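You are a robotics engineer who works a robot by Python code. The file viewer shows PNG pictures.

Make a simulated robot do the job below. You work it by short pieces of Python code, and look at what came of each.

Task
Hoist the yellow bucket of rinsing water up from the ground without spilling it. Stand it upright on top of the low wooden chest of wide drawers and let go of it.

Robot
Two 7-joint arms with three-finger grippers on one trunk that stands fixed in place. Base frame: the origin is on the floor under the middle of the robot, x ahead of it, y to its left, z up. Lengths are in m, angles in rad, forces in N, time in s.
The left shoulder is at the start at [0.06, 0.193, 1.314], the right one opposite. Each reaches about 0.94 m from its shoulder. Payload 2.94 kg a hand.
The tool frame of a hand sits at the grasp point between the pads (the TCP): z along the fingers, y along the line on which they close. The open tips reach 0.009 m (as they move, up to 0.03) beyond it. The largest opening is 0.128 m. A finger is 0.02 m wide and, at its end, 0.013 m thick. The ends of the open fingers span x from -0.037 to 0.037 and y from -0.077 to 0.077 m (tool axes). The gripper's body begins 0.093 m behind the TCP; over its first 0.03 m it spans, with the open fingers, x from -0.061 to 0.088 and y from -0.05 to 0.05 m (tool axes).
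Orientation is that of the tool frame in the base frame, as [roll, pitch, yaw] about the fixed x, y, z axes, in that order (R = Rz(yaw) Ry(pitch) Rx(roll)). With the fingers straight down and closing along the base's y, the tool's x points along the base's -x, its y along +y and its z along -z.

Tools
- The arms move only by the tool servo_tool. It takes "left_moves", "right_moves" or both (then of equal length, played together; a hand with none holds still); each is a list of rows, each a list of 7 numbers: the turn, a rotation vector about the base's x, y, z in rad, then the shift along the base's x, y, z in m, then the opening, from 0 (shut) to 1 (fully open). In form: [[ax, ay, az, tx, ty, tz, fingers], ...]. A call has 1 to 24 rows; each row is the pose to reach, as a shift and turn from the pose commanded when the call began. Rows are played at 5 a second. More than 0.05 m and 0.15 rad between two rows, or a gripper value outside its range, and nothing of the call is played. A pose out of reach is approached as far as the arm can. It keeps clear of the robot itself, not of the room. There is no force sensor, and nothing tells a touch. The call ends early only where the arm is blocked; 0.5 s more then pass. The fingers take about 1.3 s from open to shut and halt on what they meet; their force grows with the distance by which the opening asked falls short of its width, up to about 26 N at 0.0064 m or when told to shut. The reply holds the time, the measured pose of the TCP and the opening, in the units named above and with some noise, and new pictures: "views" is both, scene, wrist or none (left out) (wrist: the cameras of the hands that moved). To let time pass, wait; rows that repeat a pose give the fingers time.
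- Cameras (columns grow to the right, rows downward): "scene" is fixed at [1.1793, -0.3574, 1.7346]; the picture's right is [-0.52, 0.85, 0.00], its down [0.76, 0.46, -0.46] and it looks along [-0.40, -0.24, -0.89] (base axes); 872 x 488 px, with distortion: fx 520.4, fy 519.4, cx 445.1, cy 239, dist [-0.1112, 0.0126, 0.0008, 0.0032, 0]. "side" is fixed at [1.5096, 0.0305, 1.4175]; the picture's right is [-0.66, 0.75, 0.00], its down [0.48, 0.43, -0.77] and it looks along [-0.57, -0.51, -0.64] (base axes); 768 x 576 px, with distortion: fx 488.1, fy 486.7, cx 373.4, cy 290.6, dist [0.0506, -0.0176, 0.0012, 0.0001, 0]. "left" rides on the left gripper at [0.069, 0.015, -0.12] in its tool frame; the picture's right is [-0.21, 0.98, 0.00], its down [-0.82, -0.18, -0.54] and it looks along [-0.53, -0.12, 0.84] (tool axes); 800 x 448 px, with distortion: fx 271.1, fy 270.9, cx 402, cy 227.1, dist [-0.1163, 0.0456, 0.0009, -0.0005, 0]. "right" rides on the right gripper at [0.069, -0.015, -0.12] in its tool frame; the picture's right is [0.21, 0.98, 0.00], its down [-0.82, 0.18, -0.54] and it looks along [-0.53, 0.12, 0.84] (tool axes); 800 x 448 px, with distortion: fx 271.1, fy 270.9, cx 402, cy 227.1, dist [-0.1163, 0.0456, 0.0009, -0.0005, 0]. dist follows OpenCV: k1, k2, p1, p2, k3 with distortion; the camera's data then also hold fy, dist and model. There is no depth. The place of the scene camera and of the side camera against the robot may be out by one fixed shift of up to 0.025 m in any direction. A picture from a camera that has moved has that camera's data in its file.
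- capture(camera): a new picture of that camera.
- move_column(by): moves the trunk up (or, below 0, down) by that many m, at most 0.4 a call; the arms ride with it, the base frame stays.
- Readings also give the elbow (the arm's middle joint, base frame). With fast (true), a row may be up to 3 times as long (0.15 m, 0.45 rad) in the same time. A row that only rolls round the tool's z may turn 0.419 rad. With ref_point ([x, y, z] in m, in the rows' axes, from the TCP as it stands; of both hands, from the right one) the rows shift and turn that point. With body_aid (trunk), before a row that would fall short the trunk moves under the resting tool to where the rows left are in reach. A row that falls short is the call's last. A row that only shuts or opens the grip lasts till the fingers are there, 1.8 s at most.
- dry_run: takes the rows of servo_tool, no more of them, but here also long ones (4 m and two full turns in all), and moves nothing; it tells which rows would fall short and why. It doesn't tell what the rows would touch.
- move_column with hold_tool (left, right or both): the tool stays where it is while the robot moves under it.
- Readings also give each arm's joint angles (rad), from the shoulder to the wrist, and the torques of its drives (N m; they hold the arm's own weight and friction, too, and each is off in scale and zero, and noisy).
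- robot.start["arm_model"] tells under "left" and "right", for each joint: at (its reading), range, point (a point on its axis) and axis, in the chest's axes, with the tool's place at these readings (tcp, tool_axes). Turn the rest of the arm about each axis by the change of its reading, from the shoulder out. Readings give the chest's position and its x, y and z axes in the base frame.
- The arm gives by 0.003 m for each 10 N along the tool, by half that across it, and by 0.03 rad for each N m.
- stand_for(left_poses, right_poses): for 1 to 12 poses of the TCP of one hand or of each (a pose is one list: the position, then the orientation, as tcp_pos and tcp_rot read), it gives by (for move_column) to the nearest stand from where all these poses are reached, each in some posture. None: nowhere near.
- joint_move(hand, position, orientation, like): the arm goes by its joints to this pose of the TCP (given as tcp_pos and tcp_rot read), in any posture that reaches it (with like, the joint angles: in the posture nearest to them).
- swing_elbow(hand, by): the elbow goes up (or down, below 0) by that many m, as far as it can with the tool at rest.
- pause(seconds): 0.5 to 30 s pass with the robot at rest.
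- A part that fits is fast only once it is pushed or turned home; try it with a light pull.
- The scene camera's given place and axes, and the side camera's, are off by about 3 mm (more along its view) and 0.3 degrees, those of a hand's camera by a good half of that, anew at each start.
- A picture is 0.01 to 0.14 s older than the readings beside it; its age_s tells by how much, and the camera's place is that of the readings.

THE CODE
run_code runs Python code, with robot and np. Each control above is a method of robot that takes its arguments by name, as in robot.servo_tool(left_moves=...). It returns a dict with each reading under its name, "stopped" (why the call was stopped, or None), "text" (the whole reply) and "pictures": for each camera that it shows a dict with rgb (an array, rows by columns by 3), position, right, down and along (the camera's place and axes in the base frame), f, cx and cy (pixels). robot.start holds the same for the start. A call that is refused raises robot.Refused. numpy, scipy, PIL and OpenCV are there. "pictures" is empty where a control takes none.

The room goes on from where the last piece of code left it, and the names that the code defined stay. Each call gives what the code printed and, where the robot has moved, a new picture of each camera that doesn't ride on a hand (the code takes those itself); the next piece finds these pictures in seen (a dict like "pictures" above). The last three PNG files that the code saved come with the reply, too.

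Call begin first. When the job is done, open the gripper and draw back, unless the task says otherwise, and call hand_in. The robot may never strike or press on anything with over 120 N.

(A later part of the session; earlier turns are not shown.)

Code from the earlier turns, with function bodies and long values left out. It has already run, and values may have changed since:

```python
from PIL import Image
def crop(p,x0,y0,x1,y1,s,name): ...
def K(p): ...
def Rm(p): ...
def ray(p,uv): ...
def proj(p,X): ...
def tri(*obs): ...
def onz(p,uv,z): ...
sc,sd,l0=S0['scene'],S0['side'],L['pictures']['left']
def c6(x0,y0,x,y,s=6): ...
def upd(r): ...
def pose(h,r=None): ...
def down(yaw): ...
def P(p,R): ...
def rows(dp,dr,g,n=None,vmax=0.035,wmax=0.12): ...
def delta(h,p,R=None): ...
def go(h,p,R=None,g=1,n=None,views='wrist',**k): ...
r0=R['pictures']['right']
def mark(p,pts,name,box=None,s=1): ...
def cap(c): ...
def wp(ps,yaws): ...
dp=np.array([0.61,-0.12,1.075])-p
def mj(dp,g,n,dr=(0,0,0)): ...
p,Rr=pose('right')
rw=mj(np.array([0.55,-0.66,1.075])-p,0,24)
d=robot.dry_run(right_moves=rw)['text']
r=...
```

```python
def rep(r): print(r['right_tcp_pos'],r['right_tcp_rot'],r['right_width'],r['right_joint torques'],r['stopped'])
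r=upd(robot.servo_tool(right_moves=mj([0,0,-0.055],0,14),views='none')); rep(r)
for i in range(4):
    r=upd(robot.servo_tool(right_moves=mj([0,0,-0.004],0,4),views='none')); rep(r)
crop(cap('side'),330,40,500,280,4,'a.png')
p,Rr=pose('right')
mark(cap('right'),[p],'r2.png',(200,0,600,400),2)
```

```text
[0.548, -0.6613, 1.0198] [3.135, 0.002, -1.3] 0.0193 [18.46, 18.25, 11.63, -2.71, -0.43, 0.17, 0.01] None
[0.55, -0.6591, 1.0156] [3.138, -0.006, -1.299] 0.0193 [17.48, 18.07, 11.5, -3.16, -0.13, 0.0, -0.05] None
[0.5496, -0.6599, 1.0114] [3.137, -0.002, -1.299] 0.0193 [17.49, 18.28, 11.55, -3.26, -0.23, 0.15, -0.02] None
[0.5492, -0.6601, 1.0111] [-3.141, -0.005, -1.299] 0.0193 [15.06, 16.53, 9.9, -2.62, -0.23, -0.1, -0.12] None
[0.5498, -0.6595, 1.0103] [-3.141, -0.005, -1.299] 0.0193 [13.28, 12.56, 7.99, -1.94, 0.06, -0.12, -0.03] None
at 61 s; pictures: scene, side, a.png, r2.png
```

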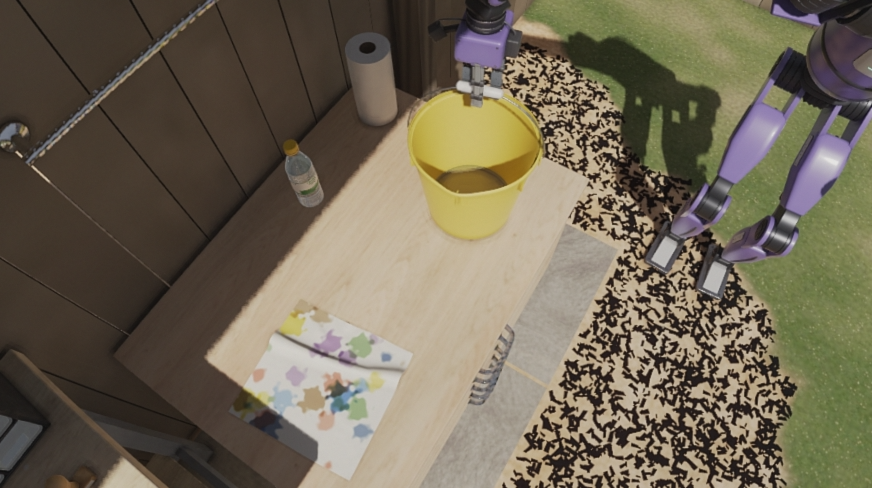

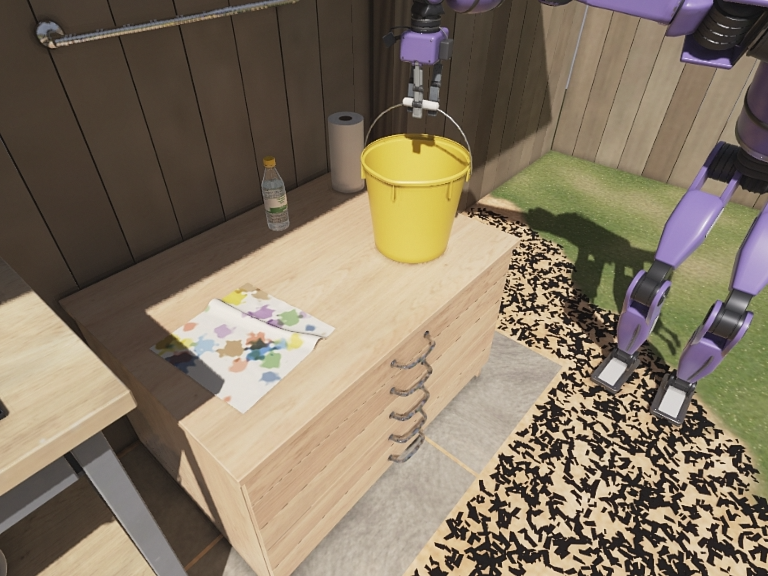

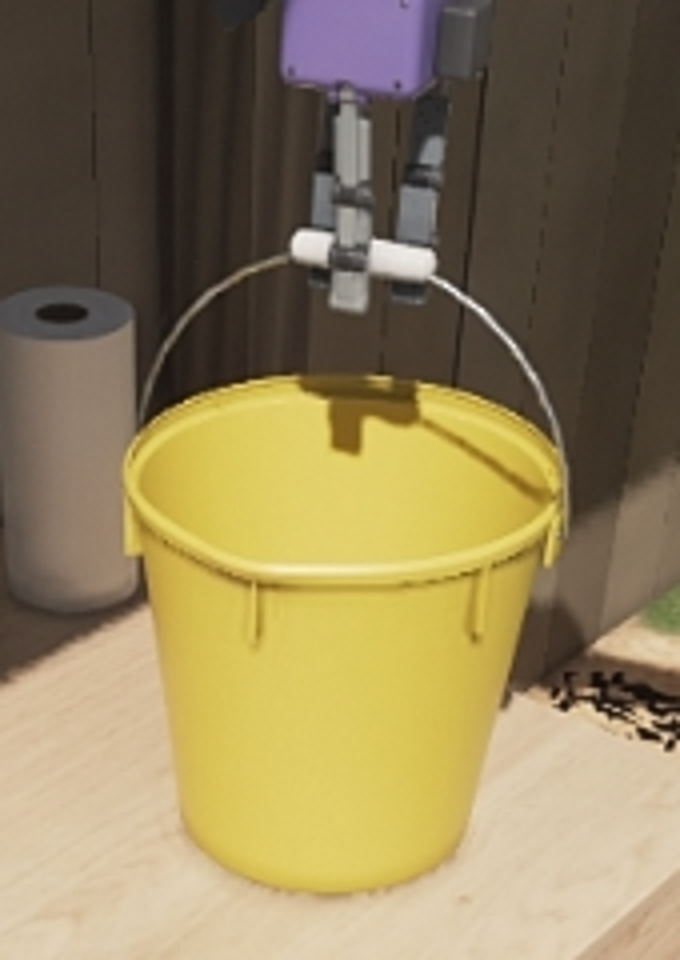

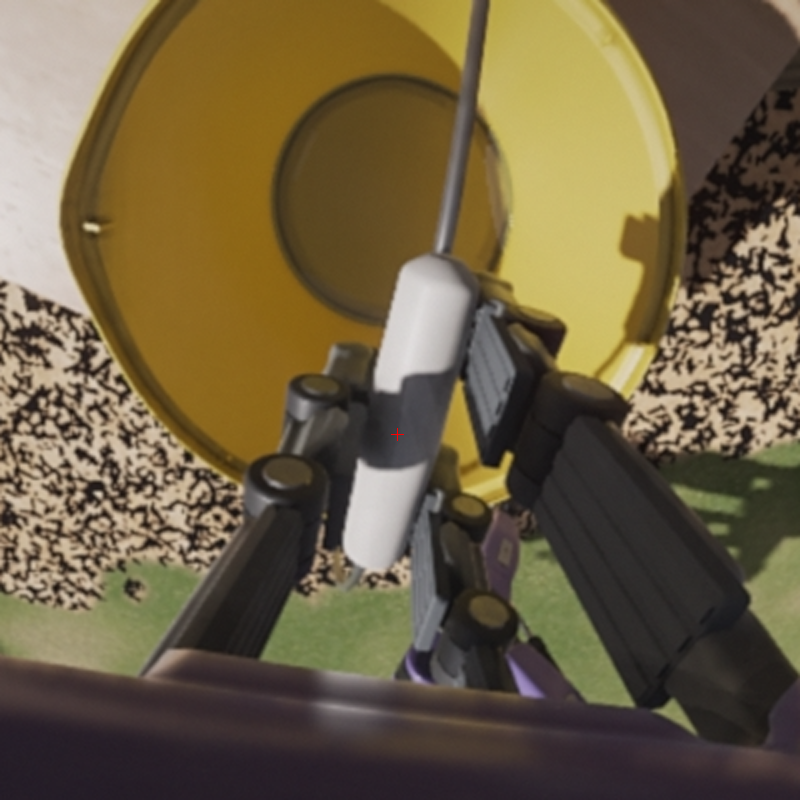

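```python
rw=[[0,0,0,0,0,0.003,g] for g in (0,0,0.1,0.15,0.2,0.25,0.3,0.4,0.5,0.6,0.7,0.7,0.7)]
r=upd(robot.servo_tool(right_moves=rw,views='wrist')); rep(r)
Image.fromarray(r['pictures']['right']['rgb']).save('r.png')
print(robot.dry_run(right_moves=mj([-0.015,0.015,0.12],0.7,12))['text'])
```

```text
[0.5483, -0.6611, 1.0068] [3.139, -0.004, -1.296] 0.0897 [14.16, 14.83, 8.84, -2.59, -0.3, 0.05, -0.06] None
every row is in reach
at 66 s; pictures: scene, side, r.png
```

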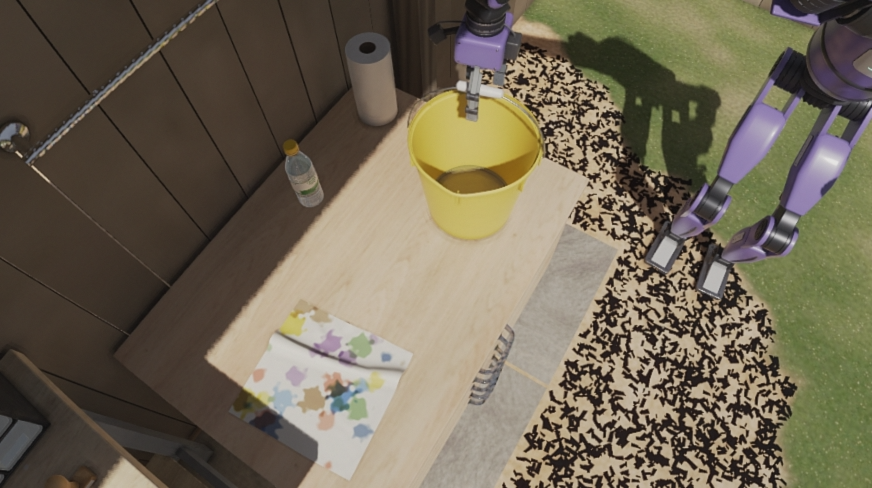

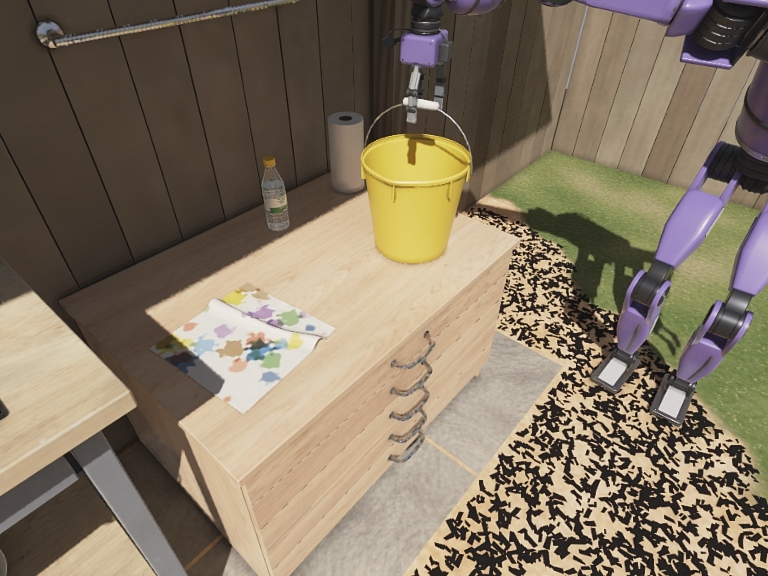

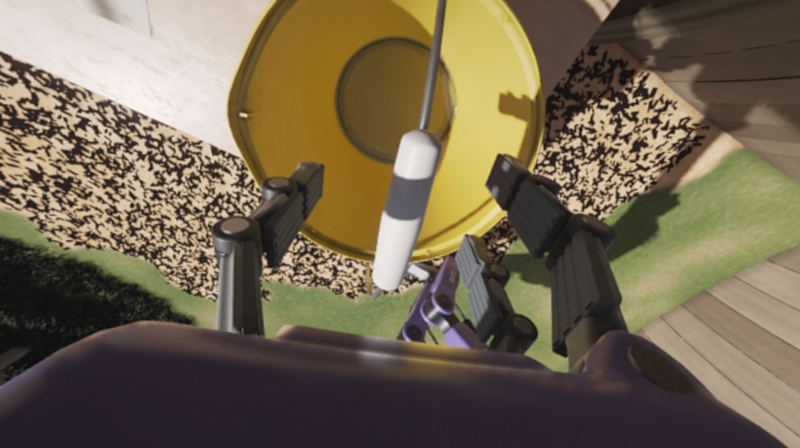

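```python
r=upd(robot.servo_tool(right_moves=mj([-0.003,0.012,0.12],1,12),views='wrist')); rep(r)
Image.fromarray(r['pictures']['right']['rgb']).save('r.png')
p,Rr=pose('right')
rw=mj(np.array([0.46,-0.33,1.13])-p,1,18)
d=robot.dry_run(right_moves=rw)['text'];print(d)
if 'every row' in d and p[2]>1.1:
    r=upd(robot.servo_tool(right_moves=rw,views='none')); rep(r)
r=upd(robot.pause(seconds=3)); print(r['text'])
crop(cap('scene'),380,60,620,280,4,'a.png')
```

```text
[0.5458, -0.6495, 1.1265] [3.139, -0.004, -1.296] 0.1277 [14.23, 8.41, 8.44, -0.56, -0.34, 0.02, -0.03] None
every row is in reach
[0.4608, -0.3286, 1.1303] [3.139, -0.004, -1.296] 0.1277 [12.17, 7.31, 9.74, -3.94, -0.21, 0.03, -0.02] None
t: 76.3
left_tcp_pos: [0.3797, 0.4201, 0.8885]
left_tcp_rot: [3.141, -0.001, -3.139]
left_width: 0.1278
left_joint angles: [0.67, 2.171, -0.731, 2.211, 1.78, -0.817, 0.492]
left_joint torques: [5.58, 18.34, 11.29, -2.35, -0.08, -0.34, 0.15]
left_elbow: [0.1466, 0.5101, 1.3507]
right_tcp_pos: [0.4607, -0.3287, 1.1303]
right_tcp_rot: [3.139, -0.004, -1.296]
right_width: 0.1277
right_joint angles: [1.763, 1.824, -0.845, 2.035, 1.96, -1.785, -1.098]
right_joint torques: [12.52, 6.63, 9.87, -4.04, -0.22, -0.02, -0.03]
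right_elbow: [0.2043, -0.53, 1.286]
trunk travel left (down, up): [-0.392, 0.155]
chest position: [0.0577, -0.0007, 1.1862]
chest axes: [[0.8722, 0.0, -0.4891], [0.0, 1.0, 0.0], [0.4891, 0.0, 0.8722]]
at 76 s; pictures: scene, side, r.png, a.png
```

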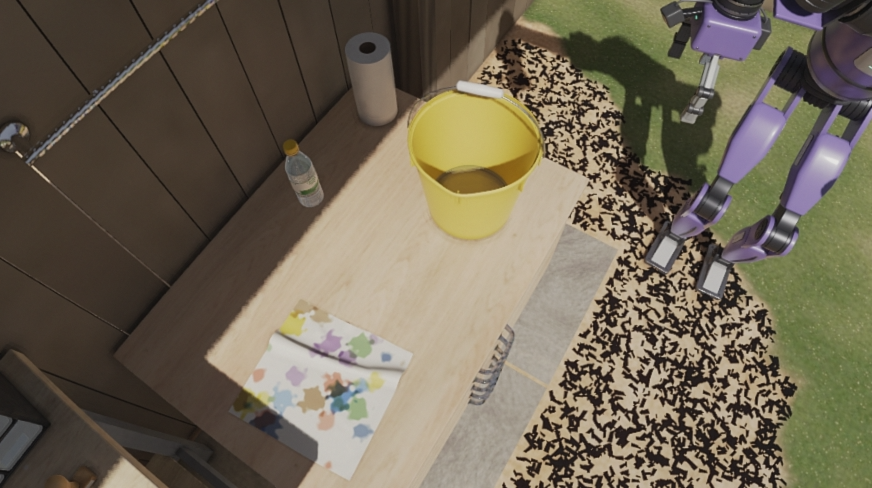

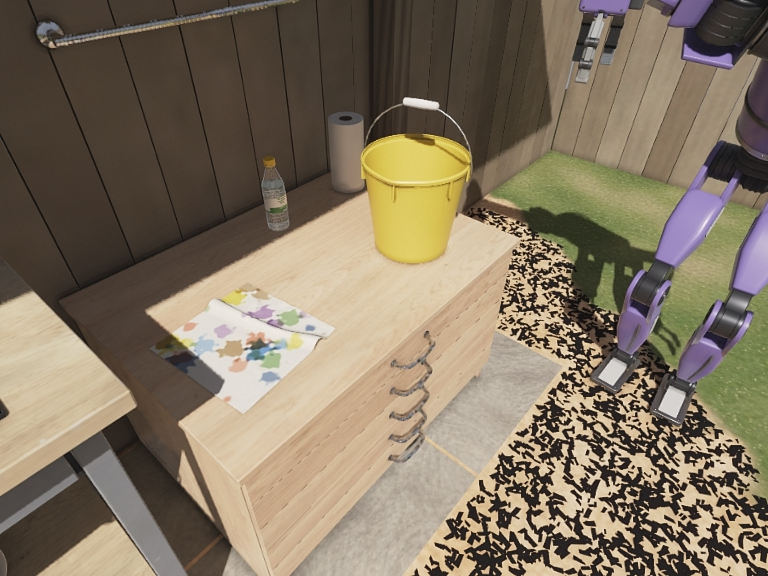

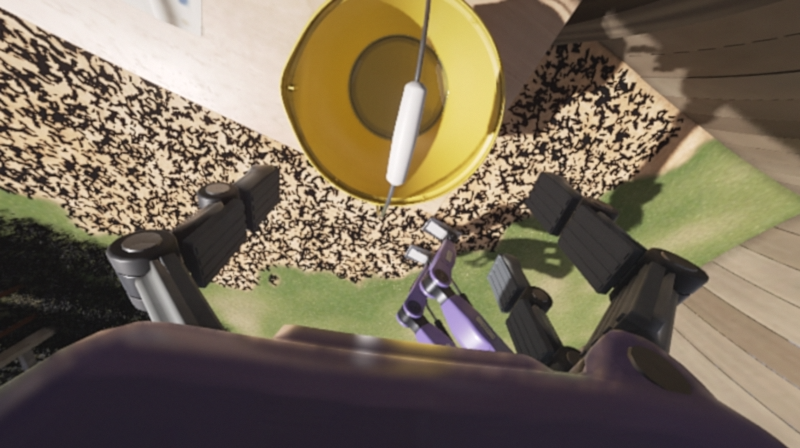

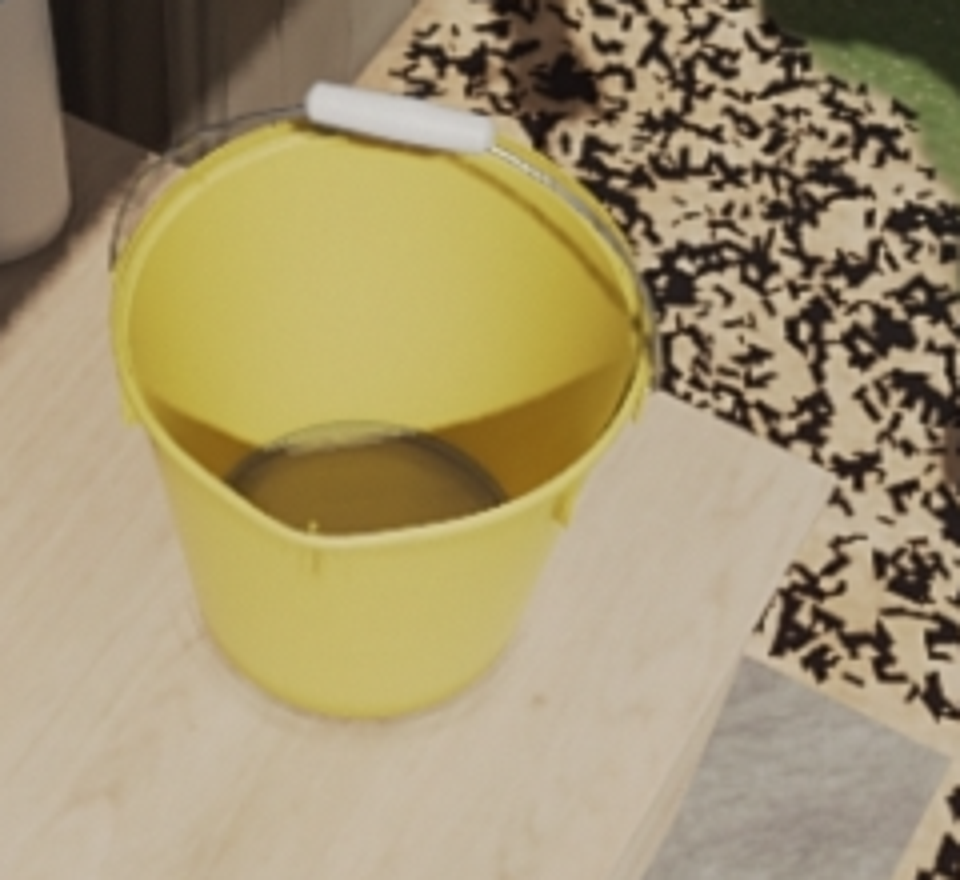

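Request:
hand_in()

```text
Handed in.
```

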